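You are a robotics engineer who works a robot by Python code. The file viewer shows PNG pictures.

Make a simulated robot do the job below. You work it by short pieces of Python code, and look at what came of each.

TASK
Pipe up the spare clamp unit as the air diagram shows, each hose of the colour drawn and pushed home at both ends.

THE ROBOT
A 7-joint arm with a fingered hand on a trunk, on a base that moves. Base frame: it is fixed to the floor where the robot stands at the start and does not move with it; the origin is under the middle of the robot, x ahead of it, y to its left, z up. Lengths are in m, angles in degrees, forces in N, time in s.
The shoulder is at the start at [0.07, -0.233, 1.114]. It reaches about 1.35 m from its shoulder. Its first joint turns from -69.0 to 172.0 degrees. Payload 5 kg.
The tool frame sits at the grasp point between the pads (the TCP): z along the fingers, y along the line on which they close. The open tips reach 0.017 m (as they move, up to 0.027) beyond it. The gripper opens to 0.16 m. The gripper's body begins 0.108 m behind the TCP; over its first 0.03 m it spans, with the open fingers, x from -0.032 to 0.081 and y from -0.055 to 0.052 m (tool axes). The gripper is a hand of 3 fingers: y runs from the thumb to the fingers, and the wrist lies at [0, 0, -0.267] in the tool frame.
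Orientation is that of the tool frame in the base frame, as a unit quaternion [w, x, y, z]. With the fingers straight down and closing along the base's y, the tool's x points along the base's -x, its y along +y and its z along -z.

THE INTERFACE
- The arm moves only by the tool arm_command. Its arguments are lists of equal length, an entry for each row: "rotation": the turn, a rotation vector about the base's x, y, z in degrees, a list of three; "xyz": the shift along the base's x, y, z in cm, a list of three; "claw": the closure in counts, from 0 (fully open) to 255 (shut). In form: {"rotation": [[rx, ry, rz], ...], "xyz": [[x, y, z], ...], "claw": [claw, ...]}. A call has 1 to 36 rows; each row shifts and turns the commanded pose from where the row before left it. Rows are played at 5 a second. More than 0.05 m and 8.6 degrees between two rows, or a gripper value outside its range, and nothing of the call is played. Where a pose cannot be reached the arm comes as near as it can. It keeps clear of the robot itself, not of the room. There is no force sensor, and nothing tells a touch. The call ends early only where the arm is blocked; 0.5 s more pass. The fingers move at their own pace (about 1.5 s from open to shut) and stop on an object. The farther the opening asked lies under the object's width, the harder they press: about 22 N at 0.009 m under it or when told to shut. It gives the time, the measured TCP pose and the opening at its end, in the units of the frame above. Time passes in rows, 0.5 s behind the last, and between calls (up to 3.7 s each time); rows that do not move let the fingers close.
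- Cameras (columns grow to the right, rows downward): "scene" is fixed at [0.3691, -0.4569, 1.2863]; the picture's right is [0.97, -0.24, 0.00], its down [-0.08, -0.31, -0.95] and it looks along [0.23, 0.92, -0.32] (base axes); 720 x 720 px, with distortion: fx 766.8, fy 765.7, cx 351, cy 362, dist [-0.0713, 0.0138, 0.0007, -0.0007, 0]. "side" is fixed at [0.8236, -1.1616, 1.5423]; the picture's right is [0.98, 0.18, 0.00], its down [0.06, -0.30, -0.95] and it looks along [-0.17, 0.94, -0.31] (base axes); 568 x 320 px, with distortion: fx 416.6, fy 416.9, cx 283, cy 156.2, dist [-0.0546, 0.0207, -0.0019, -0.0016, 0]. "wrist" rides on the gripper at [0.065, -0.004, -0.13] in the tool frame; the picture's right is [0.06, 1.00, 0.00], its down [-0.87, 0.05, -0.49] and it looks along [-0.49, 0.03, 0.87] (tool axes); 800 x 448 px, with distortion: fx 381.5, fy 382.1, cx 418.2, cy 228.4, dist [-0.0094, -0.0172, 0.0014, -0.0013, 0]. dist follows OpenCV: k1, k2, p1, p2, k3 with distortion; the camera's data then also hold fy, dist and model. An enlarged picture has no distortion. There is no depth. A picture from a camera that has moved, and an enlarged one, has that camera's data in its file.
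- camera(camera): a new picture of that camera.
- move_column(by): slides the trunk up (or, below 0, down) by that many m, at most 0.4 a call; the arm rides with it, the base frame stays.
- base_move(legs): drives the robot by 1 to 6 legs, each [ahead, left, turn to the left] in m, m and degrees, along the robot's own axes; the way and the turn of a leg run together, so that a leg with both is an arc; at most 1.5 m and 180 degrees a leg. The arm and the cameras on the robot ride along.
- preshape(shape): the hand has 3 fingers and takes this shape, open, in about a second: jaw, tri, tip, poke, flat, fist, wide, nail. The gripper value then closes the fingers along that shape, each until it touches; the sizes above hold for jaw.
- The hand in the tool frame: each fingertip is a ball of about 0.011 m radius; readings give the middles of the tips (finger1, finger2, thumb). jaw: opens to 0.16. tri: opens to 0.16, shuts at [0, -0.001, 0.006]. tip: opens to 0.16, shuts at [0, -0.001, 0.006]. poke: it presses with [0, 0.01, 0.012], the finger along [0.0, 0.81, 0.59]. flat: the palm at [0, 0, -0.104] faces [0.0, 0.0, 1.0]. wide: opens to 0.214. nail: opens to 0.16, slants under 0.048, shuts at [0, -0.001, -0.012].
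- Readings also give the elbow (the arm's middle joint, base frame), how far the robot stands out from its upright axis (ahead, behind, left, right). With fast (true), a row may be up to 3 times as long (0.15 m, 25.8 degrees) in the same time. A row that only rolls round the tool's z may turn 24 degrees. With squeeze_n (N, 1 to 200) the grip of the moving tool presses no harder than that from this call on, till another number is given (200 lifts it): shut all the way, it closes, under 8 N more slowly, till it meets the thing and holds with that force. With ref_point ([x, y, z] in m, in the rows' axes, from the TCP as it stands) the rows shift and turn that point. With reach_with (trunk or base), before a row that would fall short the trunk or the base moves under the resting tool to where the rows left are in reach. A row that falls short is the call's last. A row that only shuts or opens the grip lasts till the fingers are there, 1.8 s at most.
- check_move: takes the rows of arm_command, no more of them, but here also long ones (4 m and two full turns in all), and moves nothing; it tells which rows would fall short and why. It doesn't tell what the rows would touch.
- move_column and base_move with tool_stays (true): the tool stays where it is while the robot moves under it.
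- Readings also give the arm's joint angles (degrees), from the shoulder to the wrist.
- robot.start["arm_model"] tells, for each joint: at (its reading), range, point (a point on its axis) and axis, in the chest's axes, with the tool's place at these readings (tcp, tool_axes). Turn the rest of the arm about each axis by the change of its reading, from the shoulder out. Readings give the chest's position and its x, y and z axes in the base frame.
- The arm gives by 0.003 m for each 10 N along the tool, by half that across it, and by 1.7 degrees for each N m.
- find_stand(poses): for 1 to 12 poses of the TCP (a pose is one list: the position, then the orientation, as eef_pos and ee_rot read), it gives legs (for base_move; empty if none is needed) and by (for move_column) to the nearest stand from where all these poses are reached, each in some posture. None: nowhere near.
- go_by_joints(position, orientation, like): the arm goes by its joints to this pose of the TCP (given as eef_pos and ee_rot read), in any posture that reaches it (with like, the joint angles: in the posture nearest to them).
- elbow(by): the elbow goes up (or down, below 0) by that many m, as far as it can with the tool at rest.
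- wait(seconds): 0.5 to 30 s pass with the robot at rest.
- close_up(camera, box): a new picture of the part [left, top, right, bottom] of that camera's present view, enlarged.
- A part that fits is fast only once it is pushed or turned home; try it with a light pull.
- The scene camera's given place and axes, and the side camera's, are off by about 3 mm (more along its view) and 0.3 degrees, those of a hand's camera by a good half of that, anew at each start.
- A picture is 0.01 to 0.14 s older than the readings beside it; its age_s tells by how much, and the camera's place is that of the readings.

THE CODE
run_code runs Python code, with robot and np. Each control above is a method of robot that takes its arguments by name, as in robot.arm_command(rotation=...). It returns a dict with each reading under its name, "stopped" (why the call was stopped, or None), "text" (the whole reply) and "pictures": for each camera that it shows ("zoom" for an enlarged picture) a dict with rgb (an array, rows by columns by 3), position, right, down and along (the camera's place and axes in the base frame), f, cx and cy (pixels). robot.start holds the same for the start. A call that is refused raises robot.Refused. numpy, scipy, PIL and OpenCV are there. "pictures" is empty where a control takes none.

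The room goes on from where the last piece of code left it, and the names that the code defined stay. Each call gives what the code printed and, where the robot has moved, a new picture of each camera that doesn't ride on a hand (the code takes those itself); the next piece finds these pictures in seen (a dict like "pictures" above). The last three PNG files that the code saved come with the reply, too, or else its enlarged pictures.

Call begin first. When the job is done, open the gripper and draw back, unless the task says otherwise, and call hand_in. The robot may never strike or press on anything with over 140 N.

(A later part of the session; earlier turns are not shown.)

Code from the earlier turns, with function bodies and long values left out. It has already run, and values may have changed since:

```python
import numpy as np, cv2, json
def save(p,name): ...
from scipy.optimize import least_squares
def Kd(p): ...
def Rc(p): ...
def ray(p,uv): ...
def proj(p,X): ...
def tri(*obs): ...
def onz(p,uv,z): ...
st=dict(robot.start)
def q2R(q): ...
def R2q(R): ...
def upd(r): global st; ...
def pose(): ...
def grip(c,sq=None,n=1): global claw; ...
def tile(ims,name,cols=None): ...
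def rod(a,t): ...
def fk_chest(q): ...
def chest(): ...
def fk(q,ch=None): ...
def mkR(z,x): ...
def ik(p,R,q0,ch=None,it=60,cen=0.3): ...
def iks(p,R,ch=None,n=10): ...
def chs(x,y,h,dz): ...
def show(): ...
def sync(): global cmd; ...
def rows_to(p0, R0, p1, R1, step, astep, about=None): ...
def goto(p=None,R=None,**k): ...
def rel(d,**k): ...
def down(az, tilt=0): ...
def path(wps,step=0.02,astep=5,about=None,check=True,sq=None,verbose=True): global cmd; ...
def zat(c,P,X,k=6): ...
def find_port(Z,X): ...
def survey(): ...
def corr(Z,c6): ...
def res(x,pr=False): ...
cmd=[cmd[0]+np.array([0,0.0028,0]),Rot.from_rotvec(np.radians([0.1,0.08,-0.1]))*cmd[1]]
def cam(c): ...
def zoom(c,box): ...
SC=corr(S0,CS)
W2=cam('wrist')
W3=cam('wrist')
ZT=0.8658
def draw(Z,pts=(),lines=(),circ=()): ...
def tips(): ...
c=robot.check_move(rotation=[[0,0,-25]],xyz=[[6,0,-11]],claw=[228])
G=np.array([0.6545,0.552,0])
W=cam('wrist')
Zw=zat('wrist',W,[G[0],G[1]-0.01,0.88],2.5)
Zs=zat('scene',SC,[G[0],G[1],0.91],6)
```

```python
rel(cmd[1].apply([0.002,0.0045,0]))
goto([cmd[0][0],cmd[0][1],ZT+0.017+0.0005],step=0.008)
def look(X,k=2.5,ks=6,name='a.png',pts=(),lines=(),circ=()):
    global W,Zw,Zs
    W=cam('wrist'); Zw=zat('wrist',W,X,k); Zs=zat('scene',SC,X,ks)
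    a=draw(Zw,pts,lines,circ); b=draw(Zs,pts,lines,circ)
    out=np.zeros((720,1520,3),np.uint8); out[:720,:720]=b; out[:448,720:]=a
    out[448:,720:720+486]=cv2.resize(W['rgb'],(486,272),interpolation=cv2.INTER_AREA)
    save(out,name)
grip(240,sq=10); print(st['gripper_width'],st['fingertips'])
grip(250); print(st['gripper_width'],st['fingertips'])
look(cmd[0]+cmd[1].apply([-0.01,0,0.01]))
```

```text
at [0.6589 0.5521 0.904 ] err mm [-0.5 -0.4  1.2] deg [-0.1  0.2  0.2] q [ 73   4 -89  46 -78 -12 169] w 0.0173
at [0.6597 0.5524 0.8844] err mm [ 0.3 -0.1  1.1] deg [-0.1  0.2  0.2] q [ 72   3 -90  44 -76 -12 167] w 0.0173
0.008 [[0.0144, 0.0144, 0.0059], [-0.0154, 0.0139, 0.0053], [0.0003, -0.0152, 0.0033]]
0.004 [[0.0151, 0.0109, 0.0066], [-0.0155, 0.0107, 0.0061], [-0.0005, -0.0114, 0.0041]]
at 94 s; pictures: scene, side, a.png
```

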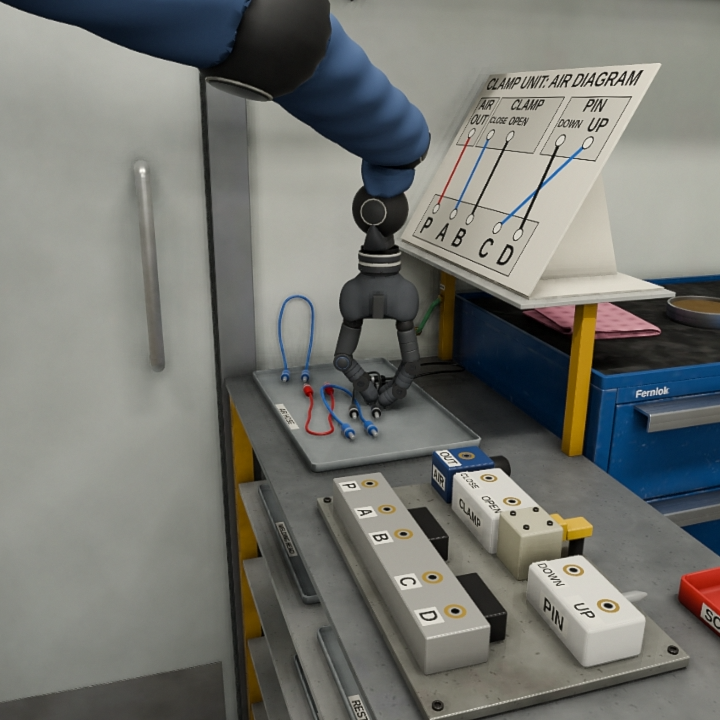

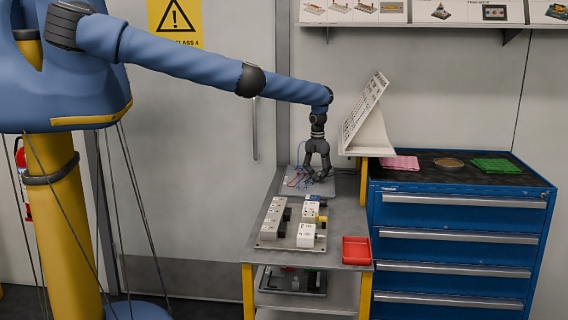

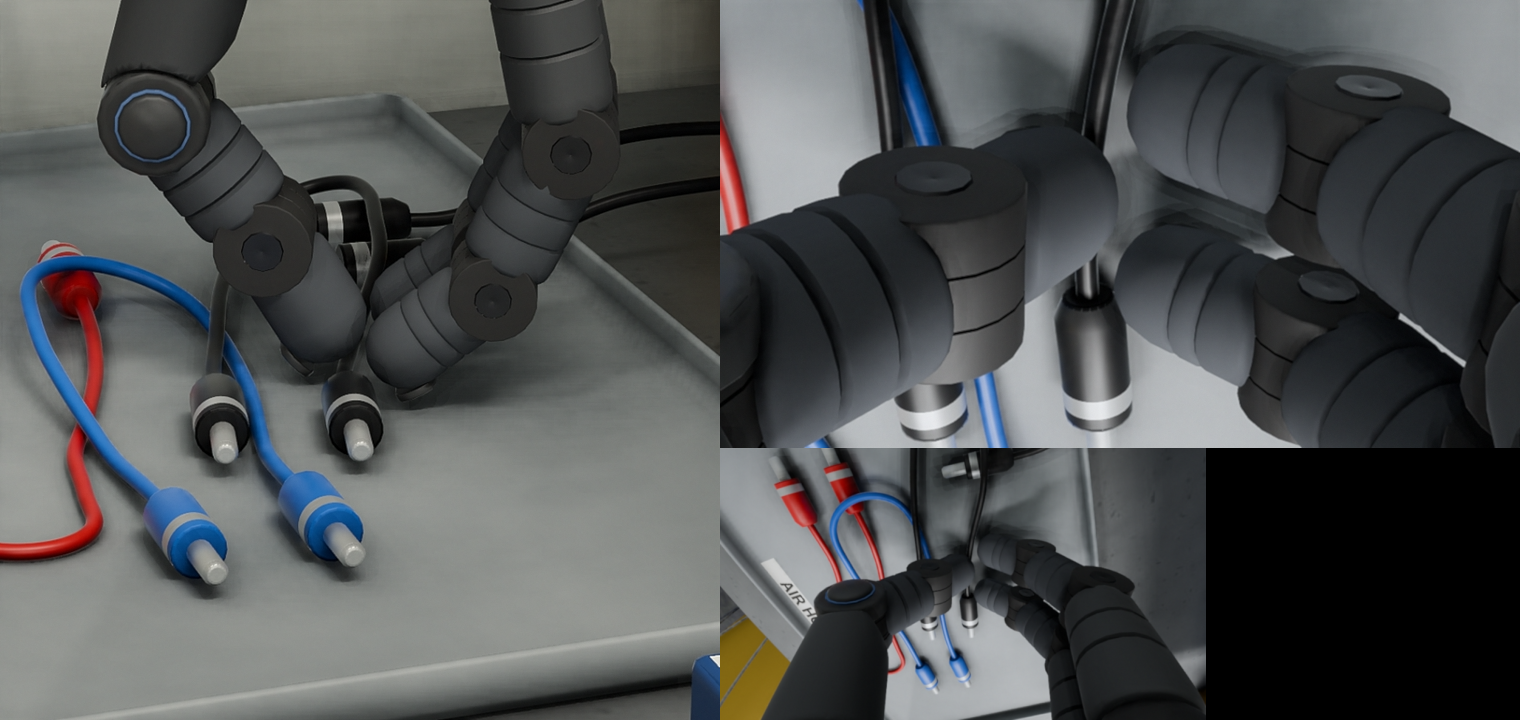

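```python
grip(236)
rel([0,0,-0.002]+cmd[1].apply([0,-0.002,0]))
grip(255); print(st['gripper_width'],st['fingertips'])
look(cmd[0]+cmd[1].apply([-0.01,0,0.01]))
```

```text
at [0.6563 0.5515 0.8823] err mm [-1.2 -1.6  1. ] deg [-0.2  0.1  0.2] q [ 72   3 -90  45 -76 -12 168] w 0.0121
0.0 [[0.0157, 0.0094, 0.0068], [-0.0153, 0.0083, 0.0071], [-0.0004, -0.0104, 0.006]]
at 97 s; pictures: scene, side, a.png
```

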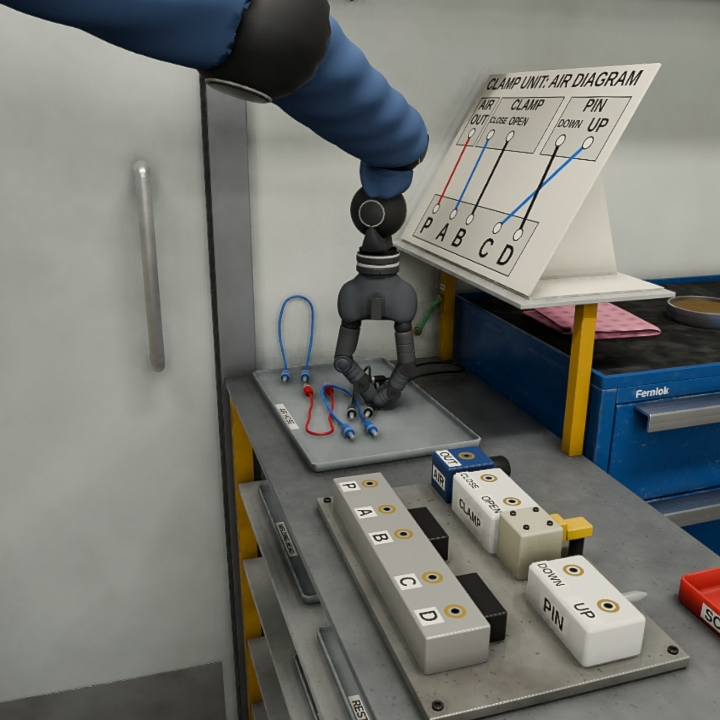

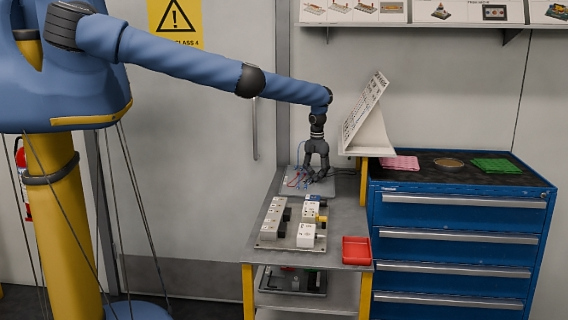

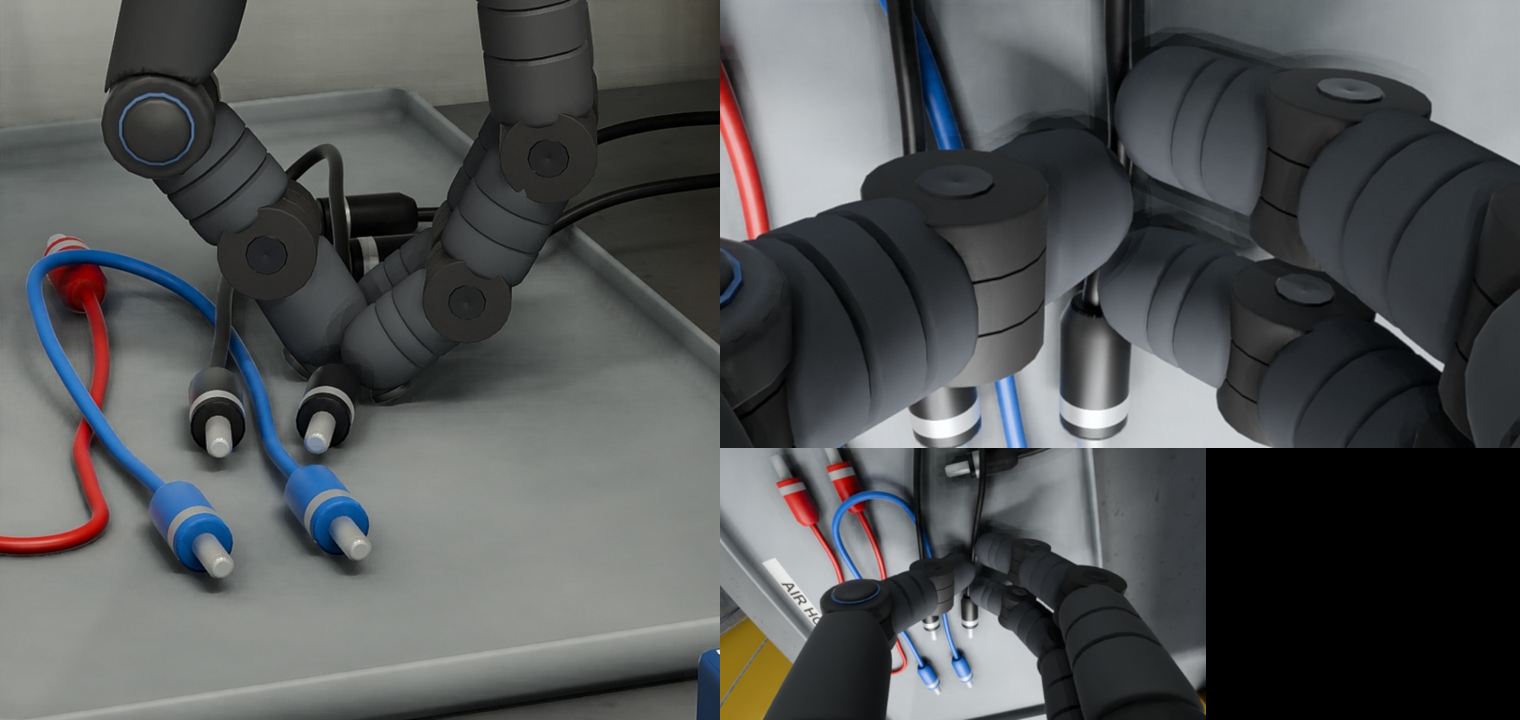

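```python
rel([0,0,0.02],step=0.005); print(st['fingertips'])
look(cmd[0]+cmd[1].apply([-0.01,0,0.01]))
```

```text
at [0.6572 0.5509 0.9023] err mm [-0.3 -2.2  1. ] deg [-0.2  0.1  0.2] q [ 73   4 -89  47 -78 -13 169] w 0.0
[[0.0153, 0.0046, 0.0049], [-0.0158, 0.0053, 0.0061], [0.0, -0.0054, 0.0045]]
at 99 s; pictures: scene, side, a.png
```

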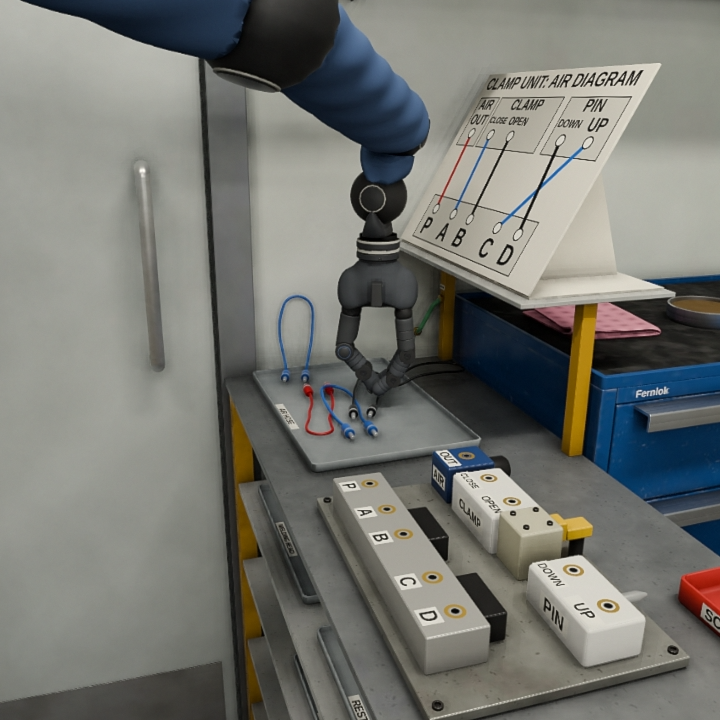

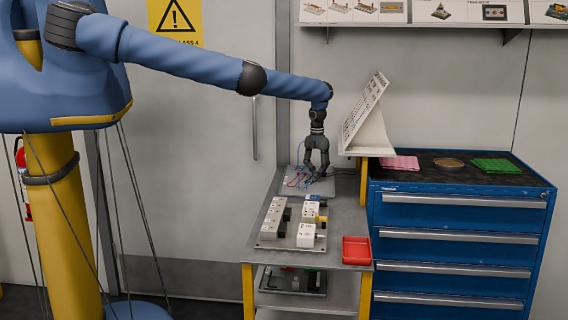

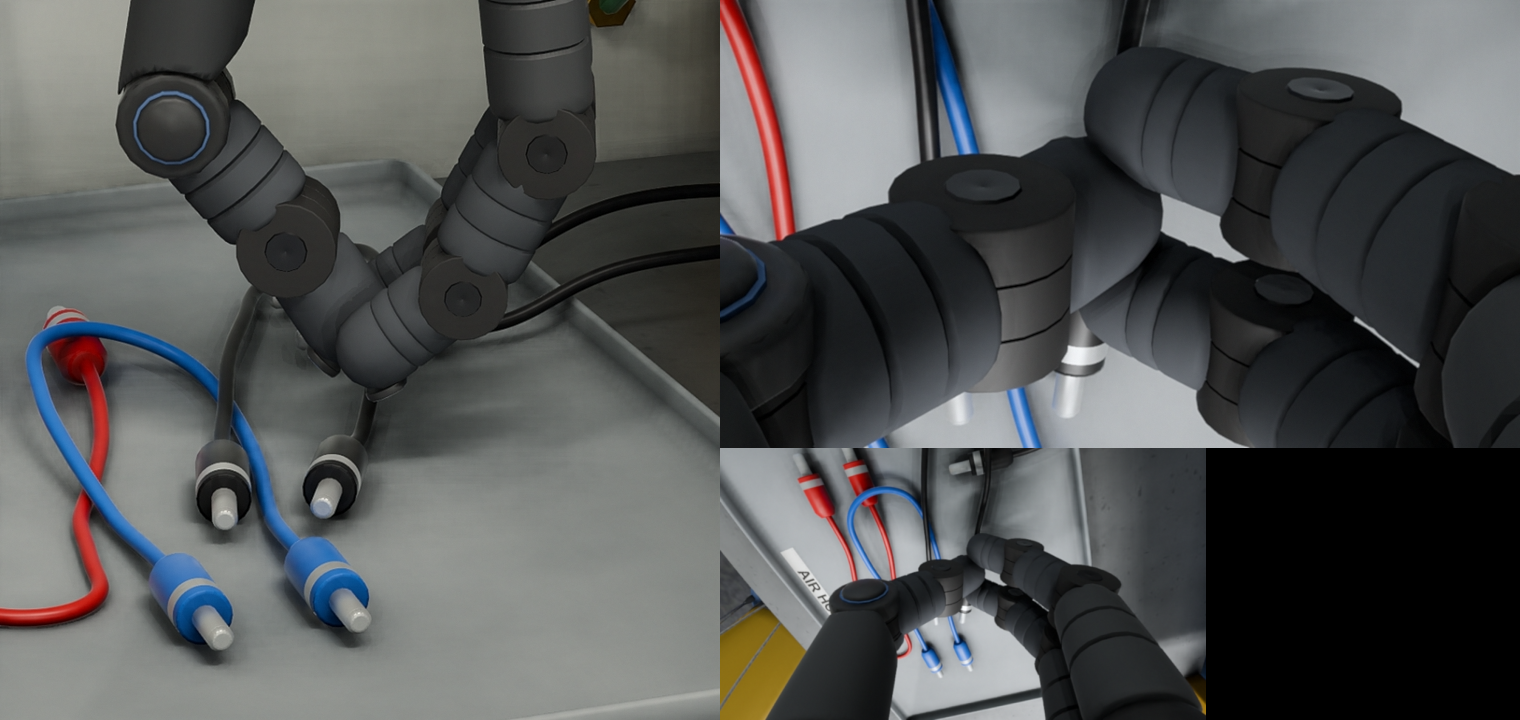

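```python
from scipy.ndimage import map_coordinates, gaussian_filter
def unit(v): v=np.array(v,float); return v/np.linalg.norm(v)
RS,RB=0.0029,0.0065
def plug_pts(Z,T,a):
    # T stem tip, a unit axis from tip to hose; returns model edge points and image normals
    X=[];N=[];kind=[]
    c=Z['position']
    for r,ts in((RS,np.linspace(0.002,0.0105,7)),(RB,np.linspace(0.0145,0.033,12))):
        for t in ts:
            p=T+a*t; v=c-p; v=v-a*(v@a); d=np.linalg.norm(v); v/=d; n=np.cross(a,v)
            for s in(1,-1):
                o=v*(r/d)+s*n*np.sqrt(1-(r/d)**2); X.append(p+r*o); N.append(o); kind.append(0 if r==RS else 1)
    for t in(0.0164,0.0204):
        p=T+a*t; v=c-p; v=unit(v-a*(v@a)); n=np.cross(a,v)
        for ph in np.radians([-50,-25,0,25,50]):
            X.append(p+RB*(v*np.cos(ph)+n*np.sin(ph))); N.append(a); kind.append(2)
    X=np.array(X);N=np.array(N); u=proj(Z,X); dn=proj(Z,X+1e-4*N)-u; dn/=np.linalg.norm(dn,axis=1)[:,None]
    return u,dn,np.array(kind)
def fitplug(Zs_,T,a,rng_mm=(1.6,1.0,0.6,0.4),prior=None):
    T=np.array(T,float);a=unit(a)
    ims=[gaussian_filter(np.sqrt(Z['rgb'].astype(float)),(0.8,0.8,0)) for Z in Zs_]
    for rm in rng_mm:
        tg=[]
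        for Z,im in zip(Zs_,ims):
            u,dn,kd=plug_pts(Z,T,a); s=Z['f']/((T-Z['position'])@Z['along'])/1000
            L=max(2,rm*s); k=np.arange(-L-1,L+1.01,0.5)
            P=u[:,None,:]+k[None,:,None]*dn[:,None,:]
            v=np.stack([map_coordinates(im[...,ch],[P[...,1],P[...,0]],order=1,mode='nearest') for ch in range(3)],-1)
            g=np.linalg.norm(v[:,4:]-v[:,:-4],axis=-1); kk=k[2:-2]
            j=(g*np.exp(-0.5*(kk/L)**2)).argmax(1); gm=g[np.arange(len(j)),j]
            w=np.clip((gm-0.25)/1.0,0,1)*(j>0)*(j<len(kk)-1)
            tg.append((u+kk[j][:,None]*dn,dn,w/s))
        e1=unit(np.cross(a,[0.3,0.5,0.81]));e2=np.cross(a,e1)
        def f(x):
            aa=unit(a+(x[3]*e1+x[4]*e2)/20); TT=T+a*0.02+x[:3]/1000-aa*0.02; o=[]
            for Z,(t,dn,w) in zip(Zs_,tg): o.append(((plug_pts(Z,TT,aa)[0]-t)*dn).sum(1)*w)
            o.append(x*0.03)
            if prior is not None: o.append(prior(TT,aa))
            return np.concatenate(o)
        x=least_squares(f,np.zeros(5),loss='cauchy',f_scale=0.15).x
        aa=unit(a+(x[3]*e1+x[4]*e2)/20); T=T+a*0.02+x[:3]/1000-aa*0.02; a=aa
    return T,a
def drawplug(im,Z,T,a):
    u,dn,kd=plug_pts(Z,T,a)
    for p in u: cv2.circle(im,(int(round(p[0]*8)),int(round(p[1]*8))),8,(0,255,0),-1,cv2.LINE_AA,3)
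    for t in (0,0.0394):
        p=proj(Z,T+a*t); cv2.drawMarker(im,(int(round(p[0])),int(round(p[1]))),(255,0,255),cv2.MARKER_CROSS,8,1)
    return im
def crop(im,u,h=150,k=1):
    x,y=int(u[0]),int(u[1]); p=np.pad(im,((600,600),(600,600),(0,0))); x=min(max(x,-400),im.shape[1]+400); y=min(max(y,-400),im.shape[0]+400)
    o=p[y+600-h:y+600+h,x+600-h:x+600+h]
    return o if k==1 else cv2.resize(o,None,fx=k,fy=k,interpolation=cv2.INTER_CUBIC)
def showfit(Zl,T,a,name='a.png',pts=(),circ=(),h=200):
    tile([crop(drawplug(draw(Z,pts=pts,circ=circ),Z,T,a),proj(Z,T+a*0.015),h) for Z in Zl],name)
rel([0,-0.03,0.05]); grip(215)
X=np.array([0.645,0.512,0.8723])
W=cam('wrist'); Zw=zat('wrist',W,X,4); Zs=zat('scene',SC,X,6)
T,a=fitplug([Zw,Zs],[0.6365,0.495,0.8723],[0.3,0.95,0],rng_mm=(3,2.5,1.6,1,0.6,0.4))
print(T,a); showfit([Zw,Zs],T,a)
```

```text
at [0.6566 0.5219 0.9526] err mm [-0.9 -1.2  1.3] deg [-0.1  0.1  0.2] q [ 74   9 -86  56 -82 -14 173] w 0.0
[0.636  0.4936 0.874 ] [ 0.1842  0.971  -0.1526]
at 103 s; pictures: scene, side, a.png
```

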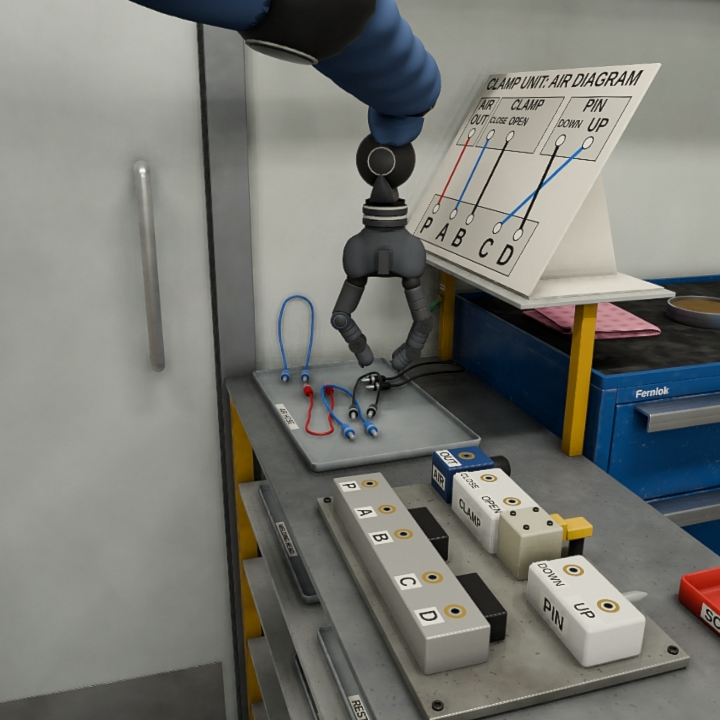

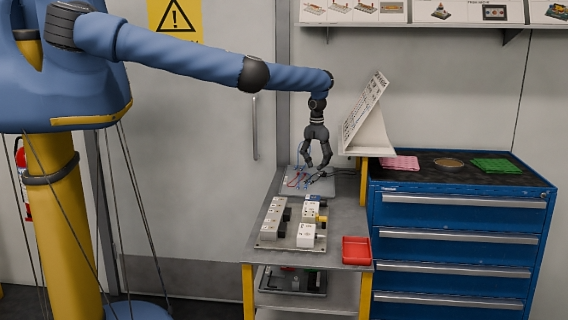

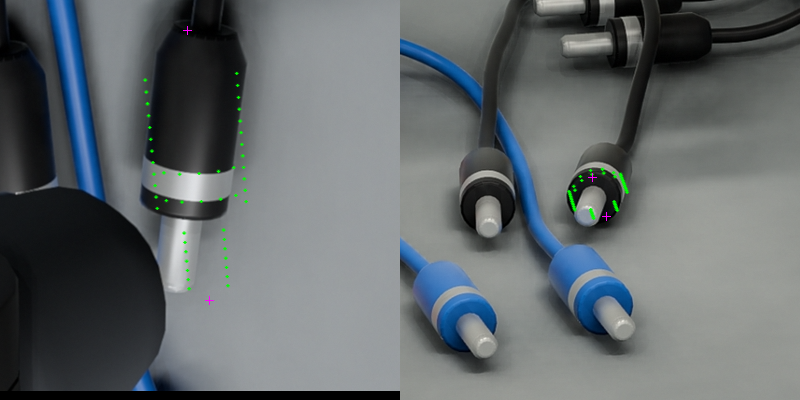

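```python
def uncrop(Z,X,uv,h=200):
    u=proj(Z,X); return (int(u[0])-h+uv[0],int(u[1])-h+uv[1])
def flat(z): return lambda T,a: np.array([(T[2]-z)*2000,a[2]*50])
c=T+a*0.015
T0_=onz(Zw,uncrop(Zw,c,(176,290)),0.8723); E0=onz(Zw,uncrop(Zw,c,(205,22)),0.8723)
T,a=fitplug([Zw,Zs],T0_,E0-T0_,prior=flat(0.8723)); print(T,a,np.degrees(np.arctan2(a[1],a[0])))
showfit([Zw,Zs],T,a,'b.png')
PIN=np.array([-0.0075,0,0.0055]); UT=unit([-0.428,0.904,0]); XT=unit([0.904,0.428,0])
def pinch_pose(T,a,s=0.031,zc=None):
    az=np.degrees(np.arctan2(a[1],a[0]))+25.4; R=down(az)
    P=T+a*s; P[2]=zc; return P-R.apply(PIN),R
p,R=pinch_pose(T,a,zc=ZT+0.011+0.005)
u=R.apply(UT)
grip(225)
goto(p+u*0.0075+[0,0,0.03],R); goto(p+u*0.0075,step=0.008)
goto(p+u*0.025,step=0.006)
look(cmd[0])
```

```text
[0.6318 0.4962 0.8723] [0.3598 0.933  0.0006] 68.91258971313634
at [0.6491 0.5286 0.918 ] err mm [-0.3 -1.4  0.7] deg [-0.3  0.1  0.1] q [ 74   8 -91  54 -78 -11 151] w 0.0186
at [0.648  0.5288 0.8888] err mm [-1.4 -1.2  1.5] deg [-0.2  0.2  0.1] q [ 73   7 -92  52 -76 -11 149] w 0.0186
at [0.6648 0.5239 0.8893] err mm [-0.9  0.2  2. ] deg [-0.2  0.3  0.1] q [ 73   6 -92  49 -76 -10 147] w 0.0187
at 108 s; pictures: scene, side, b.png, a.png
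```

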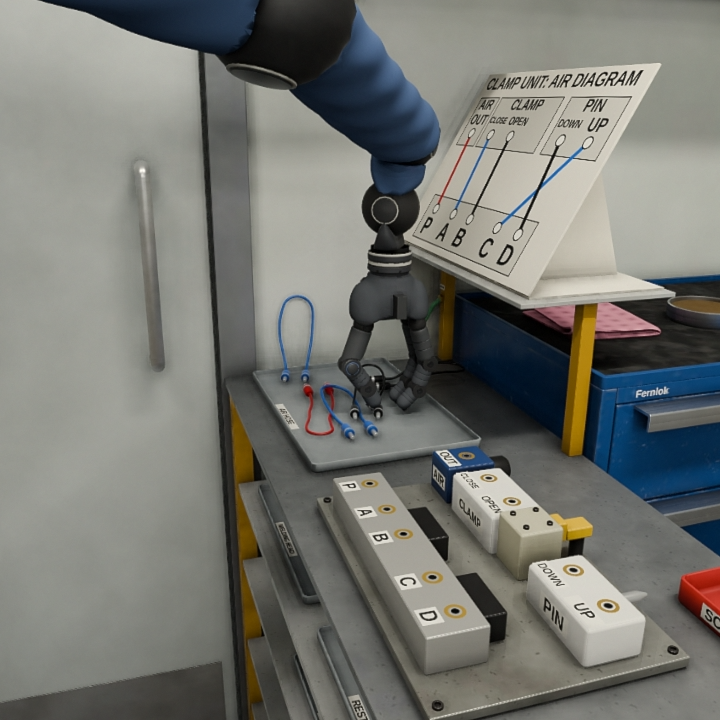

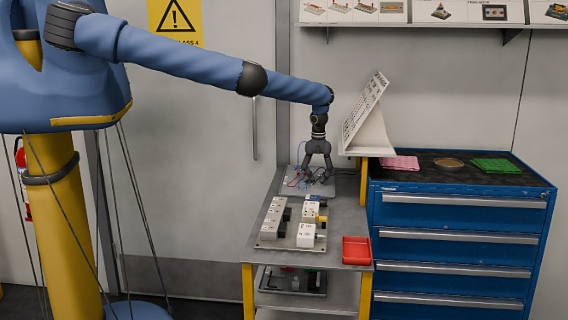

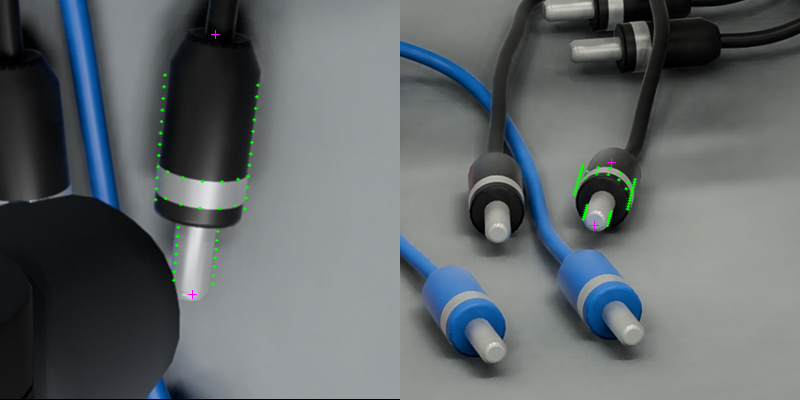

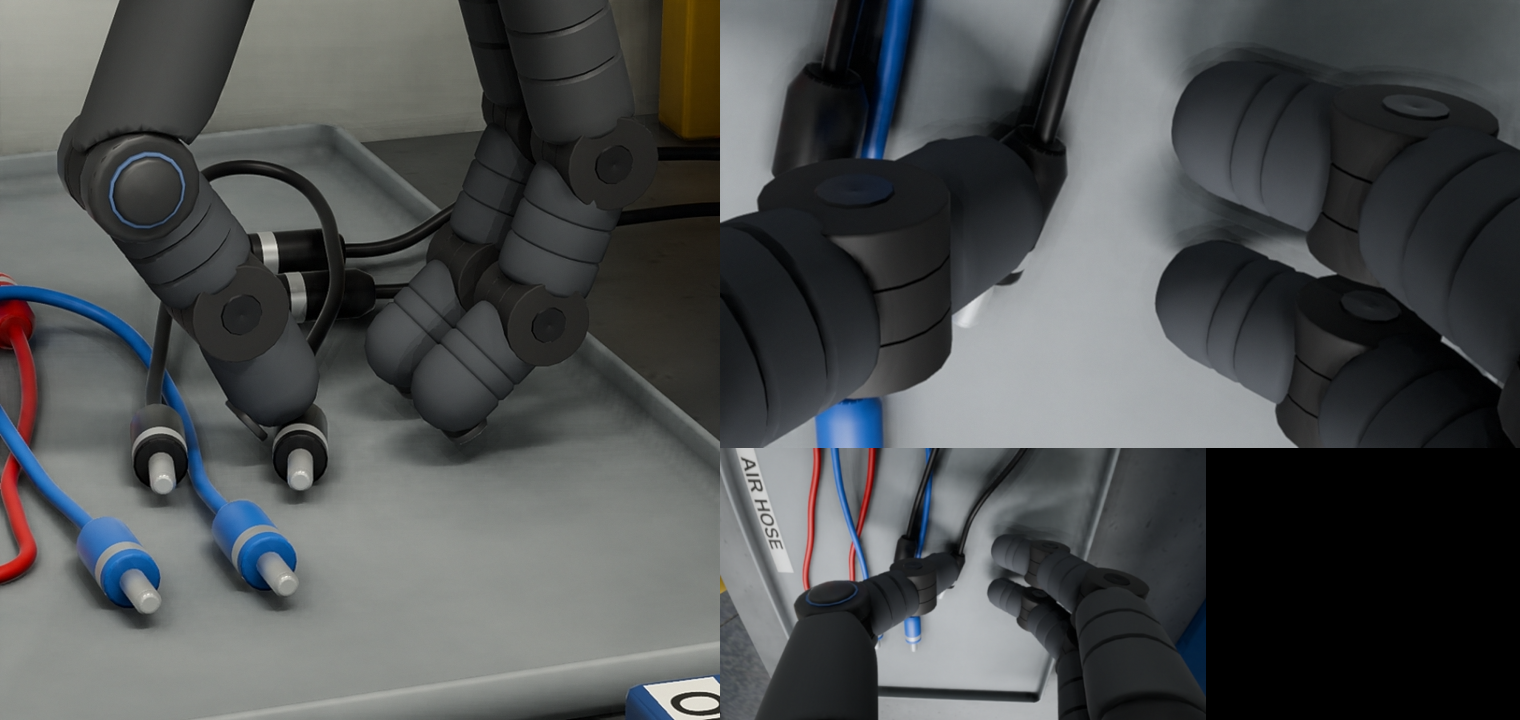

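```python
rel(-u*0.008,step=0.005)
goto([cmd[0][0],cmd[0][1],0.8822],step=0.004)
W=cam('wrist'); Zw=zat('wrist',W,cmd[0]-[0,0,0.01],3); Zs=zat('scene',SC,cmd[0],6)
T1,a1=fitplug([Zw,Zs],T+u*0.008,a,rng_mm=(2.5,1.6,1,0.6,0.4),prior=flat(0.8723)); print(T1,a1)
showfit([Zw,Zs],T1,a1,'b.png',circ=[(t,0.011) for t in tips()])
p,R=pinch_pose(T1,a1,zc=0.877); print(p-cmd[0],np.degrees((R*cmd[1].inv()).as_rotvec()))
```

```text
at [0.6571 0.5256 0.8881] err mm [-1.2 -1.   0.8] deg [-0.2 -0.  -0. ] q [ 73   7 -92  50 -76 -11 148] w 0.0164
at [0.6574 0.5252 0.8857] err mm [-0.9 -1.4  3.5] deg [-0.2  0.2 -0. ] q [ 73   7 -92  50 -76 -11 148] w 0.0197
[0.6383 0.4924 0.8717] [ 0.3358  0.9419 -0.0001]
[-0.0103  0.0025  0.0003] [-0.      0.      1.4658]
at 110 s; pictures: scene, side, b.png
```

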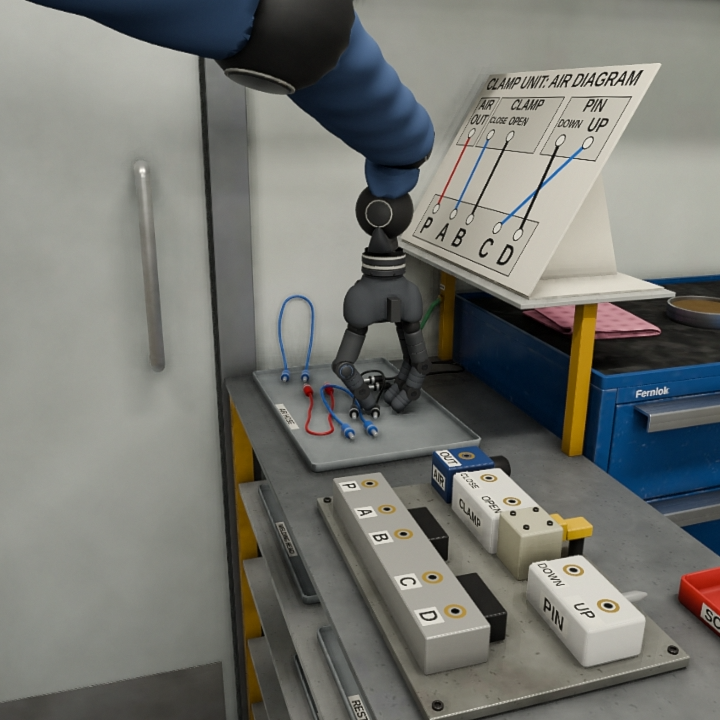

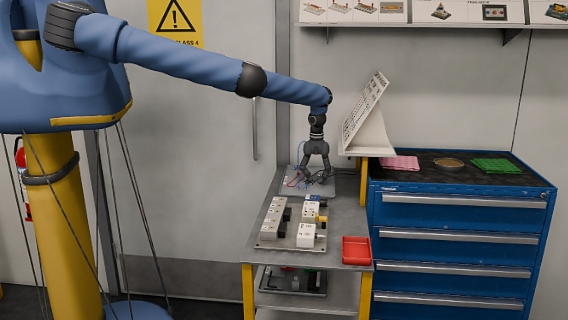

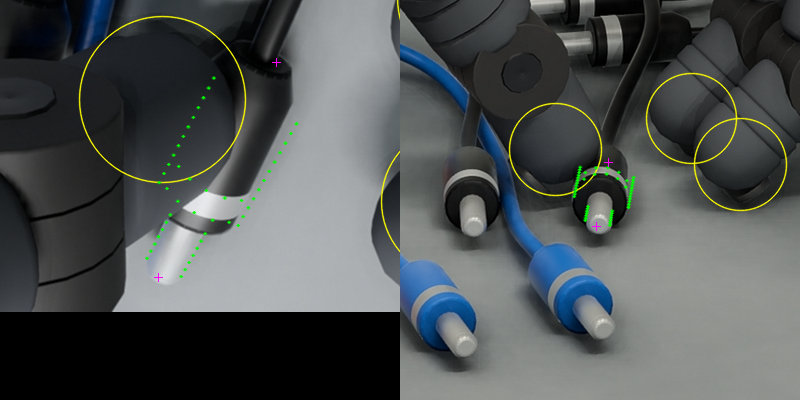

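```python
rel([0,0,0.012],step=0.006); rel(-u*0.008+[0,0,0.015]-cmd[1].apply([0.0,0,0]))
W=cam('wrist'); Zw=zat('wrist',W,T1+a1*0.02,4); Zs=zat('scene',SC,T1,6)
T1,a1=fitplug([Zw,Zs],T1-u*0.002,a1,rng_mm=(2.5,1.6,1,0.6,0.4),prior=flat(0.8723)); print(T1,a1)
p,R=pinch_pose(T1,a1,zc=0.877); print(p-cmd[0],np.degrees((R*cmd[1].inv()).as_rotvec()))
u=R.apply(UT); p=p+u*0.002
showfit([Zw,Zs],T1,a1,'b.png',circ=[(p+R.apply(t),0.011) for t in st['fingertips']])
print(st['fingertips'])
```

```text
at [0.6567 0.5249 0.8961] err mm [-1.6 -1.7  1.9] deg [-0.2 -0.1  0.1] q [ 74   7 -93  51 -76 -10 149] w 0.017
at [0.6479 0.5286 0.9111] err mm [-2.9 -0.8  1.9] deg [-0.2 -0.1 -0. ] q [ 74   8 -92  54 -77 -10 151] w 0.0169
[0.6364 0.4941 0.8724] [0.2992 0.9542 0.0008]
[-0.0061  0.0017 -0.0267] [-0.     0.     3.679]
[[0.0156, 0.0195, 0.0068], [-0.0147, 0.0203, 0.0073], [0.0, -0.0222, 0.0064]]
at 112 s; pictures: scene, side, b.png
```

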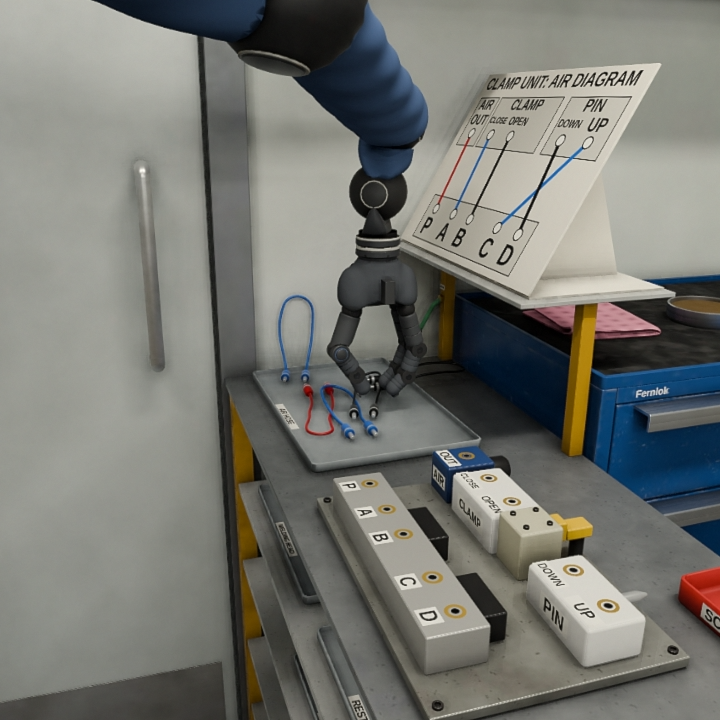

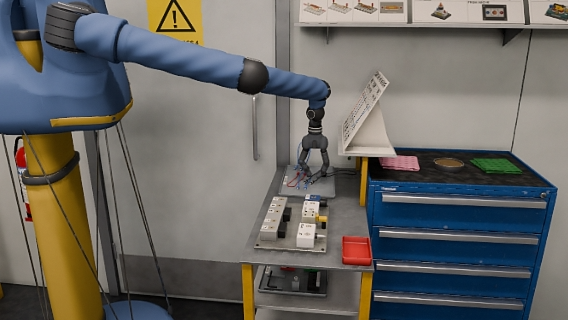

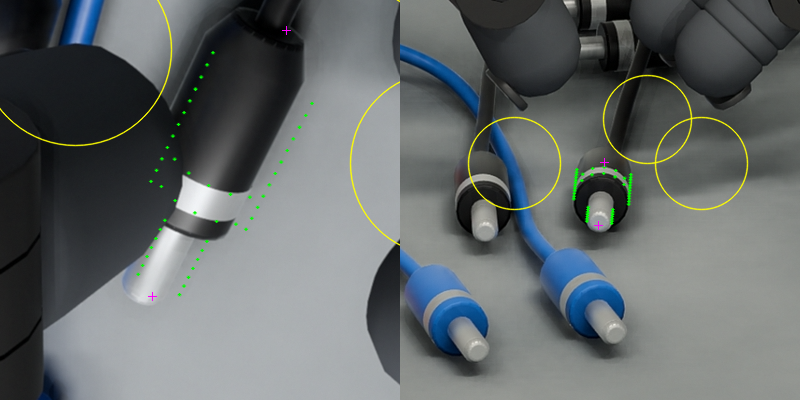

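```python
goto([0.64,0.54,0.98],down(110)); grip(150)
goto([0.63,0.64,0.98],down(180))
X=np.array([0.675,0.64,0.88])
look(X,k=3)
```

```text
at [0.6391 0.5384 0.9819] err mm [-0.9 -1.6  1.9] deg [ 0.2 -0.4  0.2] q [  83    9 -101   62  -76   -1  144] w 0.0169
at [0.629  0.6394 0.9812] err mm [-1.  -0.6  1.2] deg [ 0.1 -0.3  0.3] q [  88   -5 -119   50  -66   16   79] w 0.0655
at 118 s; pictures: scene, side, a.png
```

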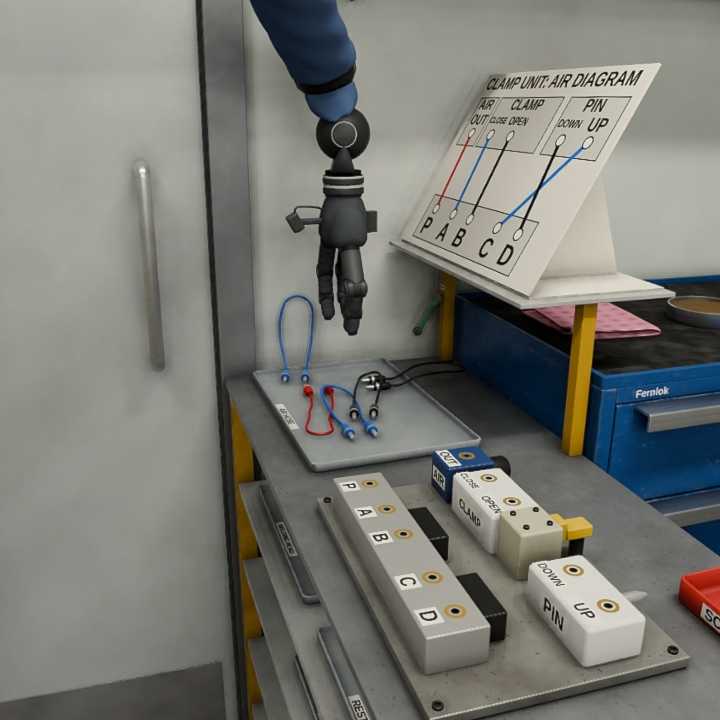

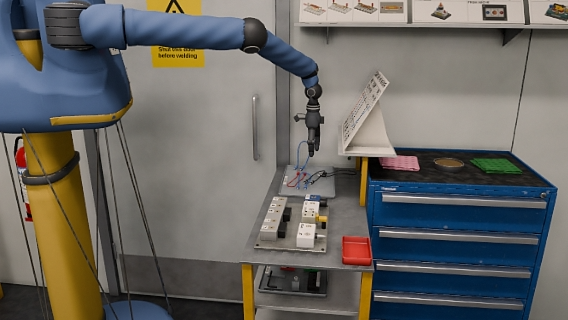

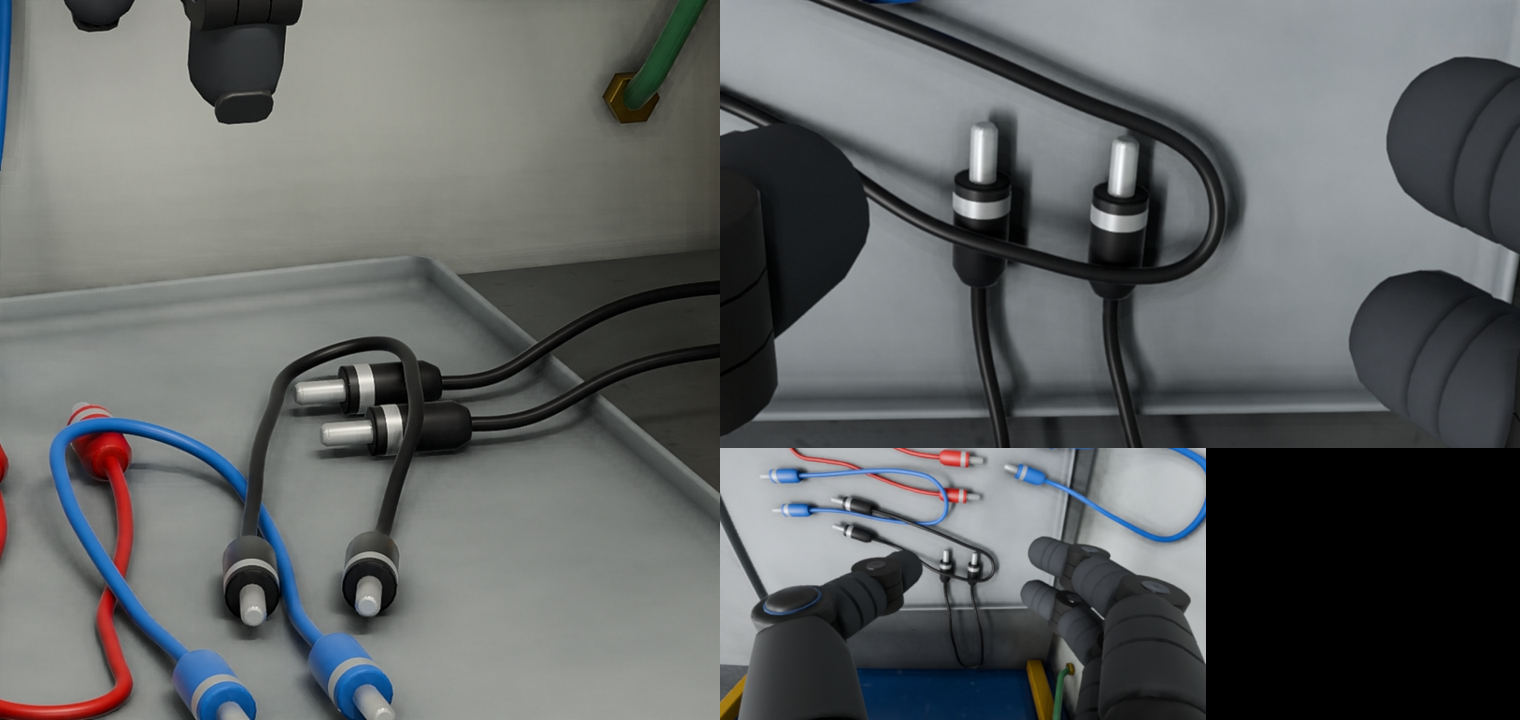

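```python
def dens(pl,n=10):
    from scipy.interpolate import splprep,splev
    pl=np.array(pl,float); tck,_=splprep(pl.T,s=0,k=min(3,len(pl)-1)); return np.array(splev(np.linspace(0,1,n*len(pl)),tck)).T
def curve3(Za,pa,Zb,pb):
    # monotone match of two image polylines by smallest ray distance (DTW)
    A=dens(pa,4);B=dens(pb,12)
    ra=[ray(Za,p)[1] for p in A];rb=np.array([ray(Zb,p)[1] for p in B]);d=Zb['position']-Za['position']
    C=np.array([np.abs((np.cross(v,rb)@d)/np.linalg.norm(np.cross(v,rb),axis=1)) for v in ra])
    D=C.copy();bk=np.zeros(C.shape,int)
    for i in range(1,len(A)):
        for j in range(len(B)):
            lo=max(0,j-14);pen=D[i-1,lo:j+1]+2e-5*(np.arange(lo,j+1)-j+len(B)/len(A))**2;k=pen.argmin();D[i,j]+=pen[k];bk[i,j]=lo+k
    j=D[-1].argmin();out=[]
    for i in range(len(A)-1,-1,-1):
        X,e=tri((Za,A[i]),(Zb,B[j]));out.append(np.r_[X,e[0]*1000]);j=bk[i,j]
    return np.array(out[::-1])
cv=curve3(Zw,[(130,12),(230,45),(330,85),(420,123),(470,152),(492,180),(498,212),(488,250),(455,272),(410,275),(340,265),(260,243),(200,215),(150,185)],
 Zs,[(251,530),(255,470),(266,420),(282,378),(305,360),(340,349),(375,343),(400,348),(413,372),(415,410),(405,455),(390,505),(382,535)])
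print(cv[::3])
print(tri((Zw,(264,126)),(Zs,(322,436))),tri((Zw,(404,140)),(Zs,(297,394))))
```

```text
[[0.6319 0.5817 0.8762 0.0739]
 [0.6344 0.5904 0.8751 0.0089]
 [0.6373 0.5993 0.874  0.0924]
 [0.6403 0.6083 0.8745 0.0988]
 [0.6434 0.6173 0.8743 0.0136]
 [0.6466 0.6265 0.8741 0.083 ]
 [0.65   0.6358 0.8746 0.1298]
 [0.6539 0.6452 0.874  0.1377]
 [0.6589 0.6544 0.8736 0.1419]
 [0.6668 0.6612 0.8743 0.1077]
 [0.6776 0.6623 0.876  0.0366]
 [0.6855 0.6564 0.8785 0.009 ]
 [0.6873 0.6461 0.8804 0.0619]
 [0.6872 0.6356 0.8798 0.0258]
 [0.685  0.6253 0.8809 0.0498]
 [0.6827 0.6152 0.8812 0.0409]
 [0.68   0.6054 0.8799 0.0855]
 [0.6766 0.5959 0.8779 0.1074]
 [0.6726 0.5869 0.8758 0.0181]]
(array([0.6564, 0.609 , 0.872 ]), array([0.0002, 0.0002])) (array([0.6577, 0.6401, 0.8723]), array([0.0001, 0.0001]))
at 118 s; pictures: none, as the robot has not moved
```

```python
goto([0.63,0.6,0.98]); grip(236)
G=np.array([0.6455,0.6255,0]); R=down(251)
off=np.array([0.001,0.001,0])
goto(G+off+[0,0,0.96],R)
goto(G+off+[0,0,0.90],step=0.015)
look(cmd[0]-[0,0,0.02],circ=[([t[0]-off[0],t[1]-off[1],0.877],0.011) for t in tips()])
```

```text
at [0.6288 0.5997 0.9807] err mm [-1.2 -0.3  0.7] deg [ 0.2 -0.3  0.2] q [  89    0 -118   58  -66   13   81] w 0.0655
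at [0.6449 0.6264 0.9617] err mm [-1.6 -0.1  1.7] deg [0.1 0.2 0. ] q [  90   -6 -127   49  -60   23   11] w 0.0139
at [0.6447 0.6269 0.9014] err mm [-1.8  0.4  1.4] deg [ 0.1  0.2 -0.1] q [  84   -8 -125   42  -61   20    6] w 0.0139
at 125 s; pictures: scene, side, a.png
```

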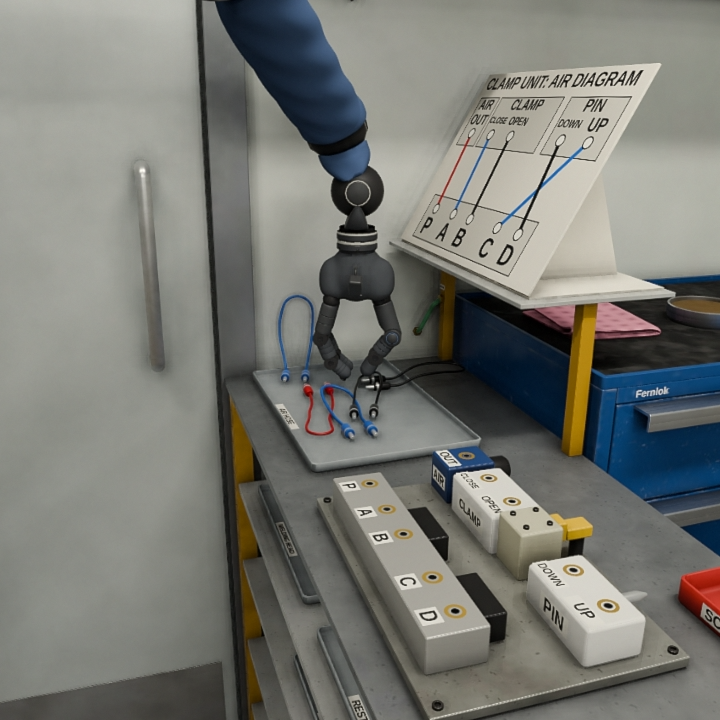

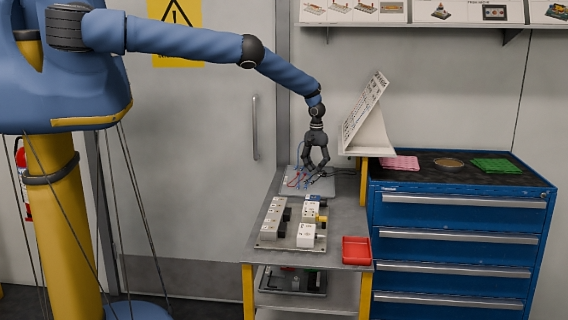

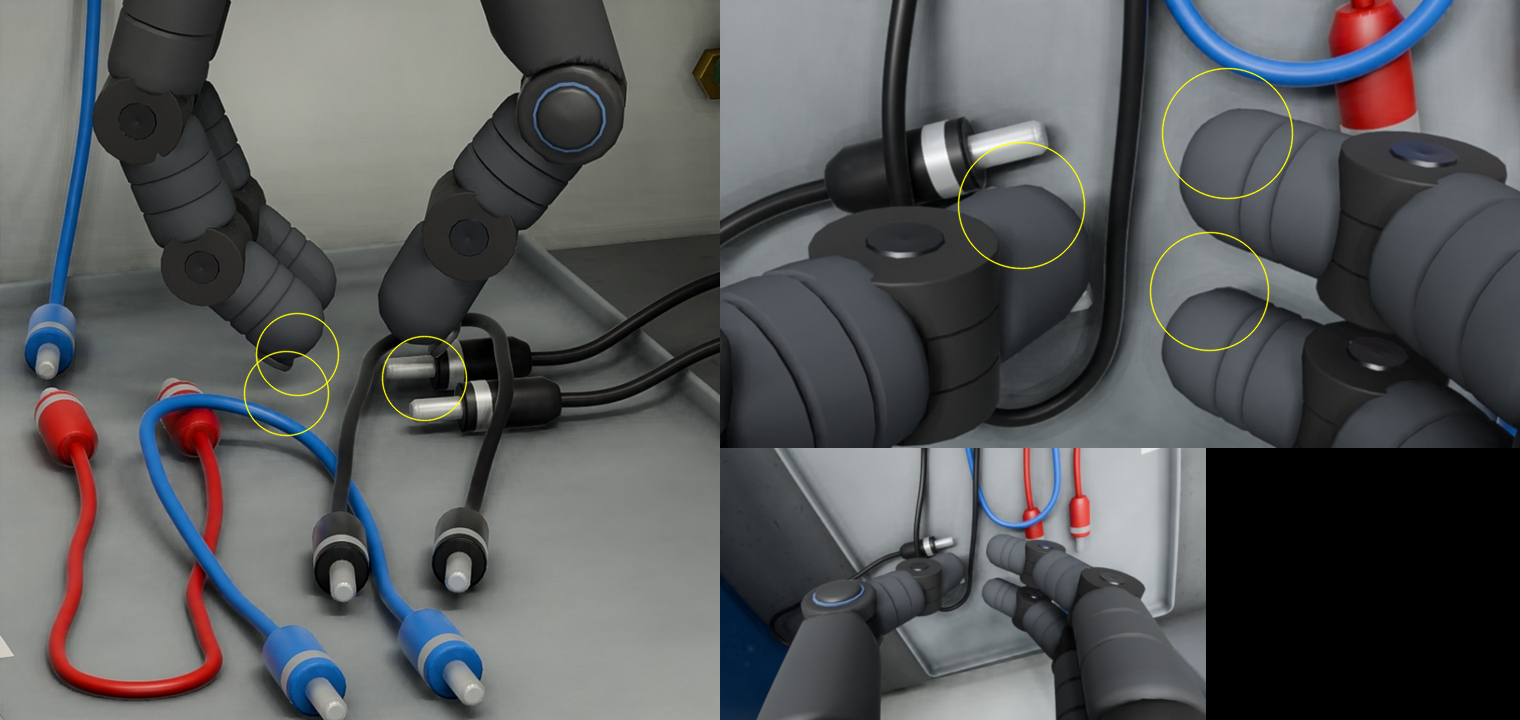

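```python
rel([0.0005,0.0045,0])
goto([cmd[0][0],cmd[0][1],0.882],step=0.006)
grip(255,sq=10); print(st['gripper_width'],st['fingertips'])
rel([0,0,0.025],step=0.005); print(st['fingertips'])
look(cmd[0]-[0,0.02,0.01])
```

```text
at [0.6464 0.6308 0.9024] err mm [-0.6 -0.2  2.4] deg [ 0.1  0.2 -0.1] q [  83   -9 -125   40  -61   20    6] w 0.0139
at [0.6454 0.6287 0.8848] err mm [-1.6 -2.3  2.8] deg [ 0.   0.2 -0.2] q [  82   -9 -126   38  -61   21    5] w 0.0139
0.0 [[0.0152, 0.0073, 0.0063], [-0.0151, 0.0069, 0.0072], [0.0004, -0.0092, 0.0061]]
at [0.6461 0.6304 0.9095] err mm [-0.9 -0.6  2.5] deg [0.3 0.2 0.3] q [  84   -8 -124   42  -62   20    5] w 0.0
[[0.0154, 0.0035, 0.0049], [-0.0146, 0.0019, 0.0063], [0.0009, -0.0028, 0.0035]]
at 131 s; pictures: scene, side, a.png
```

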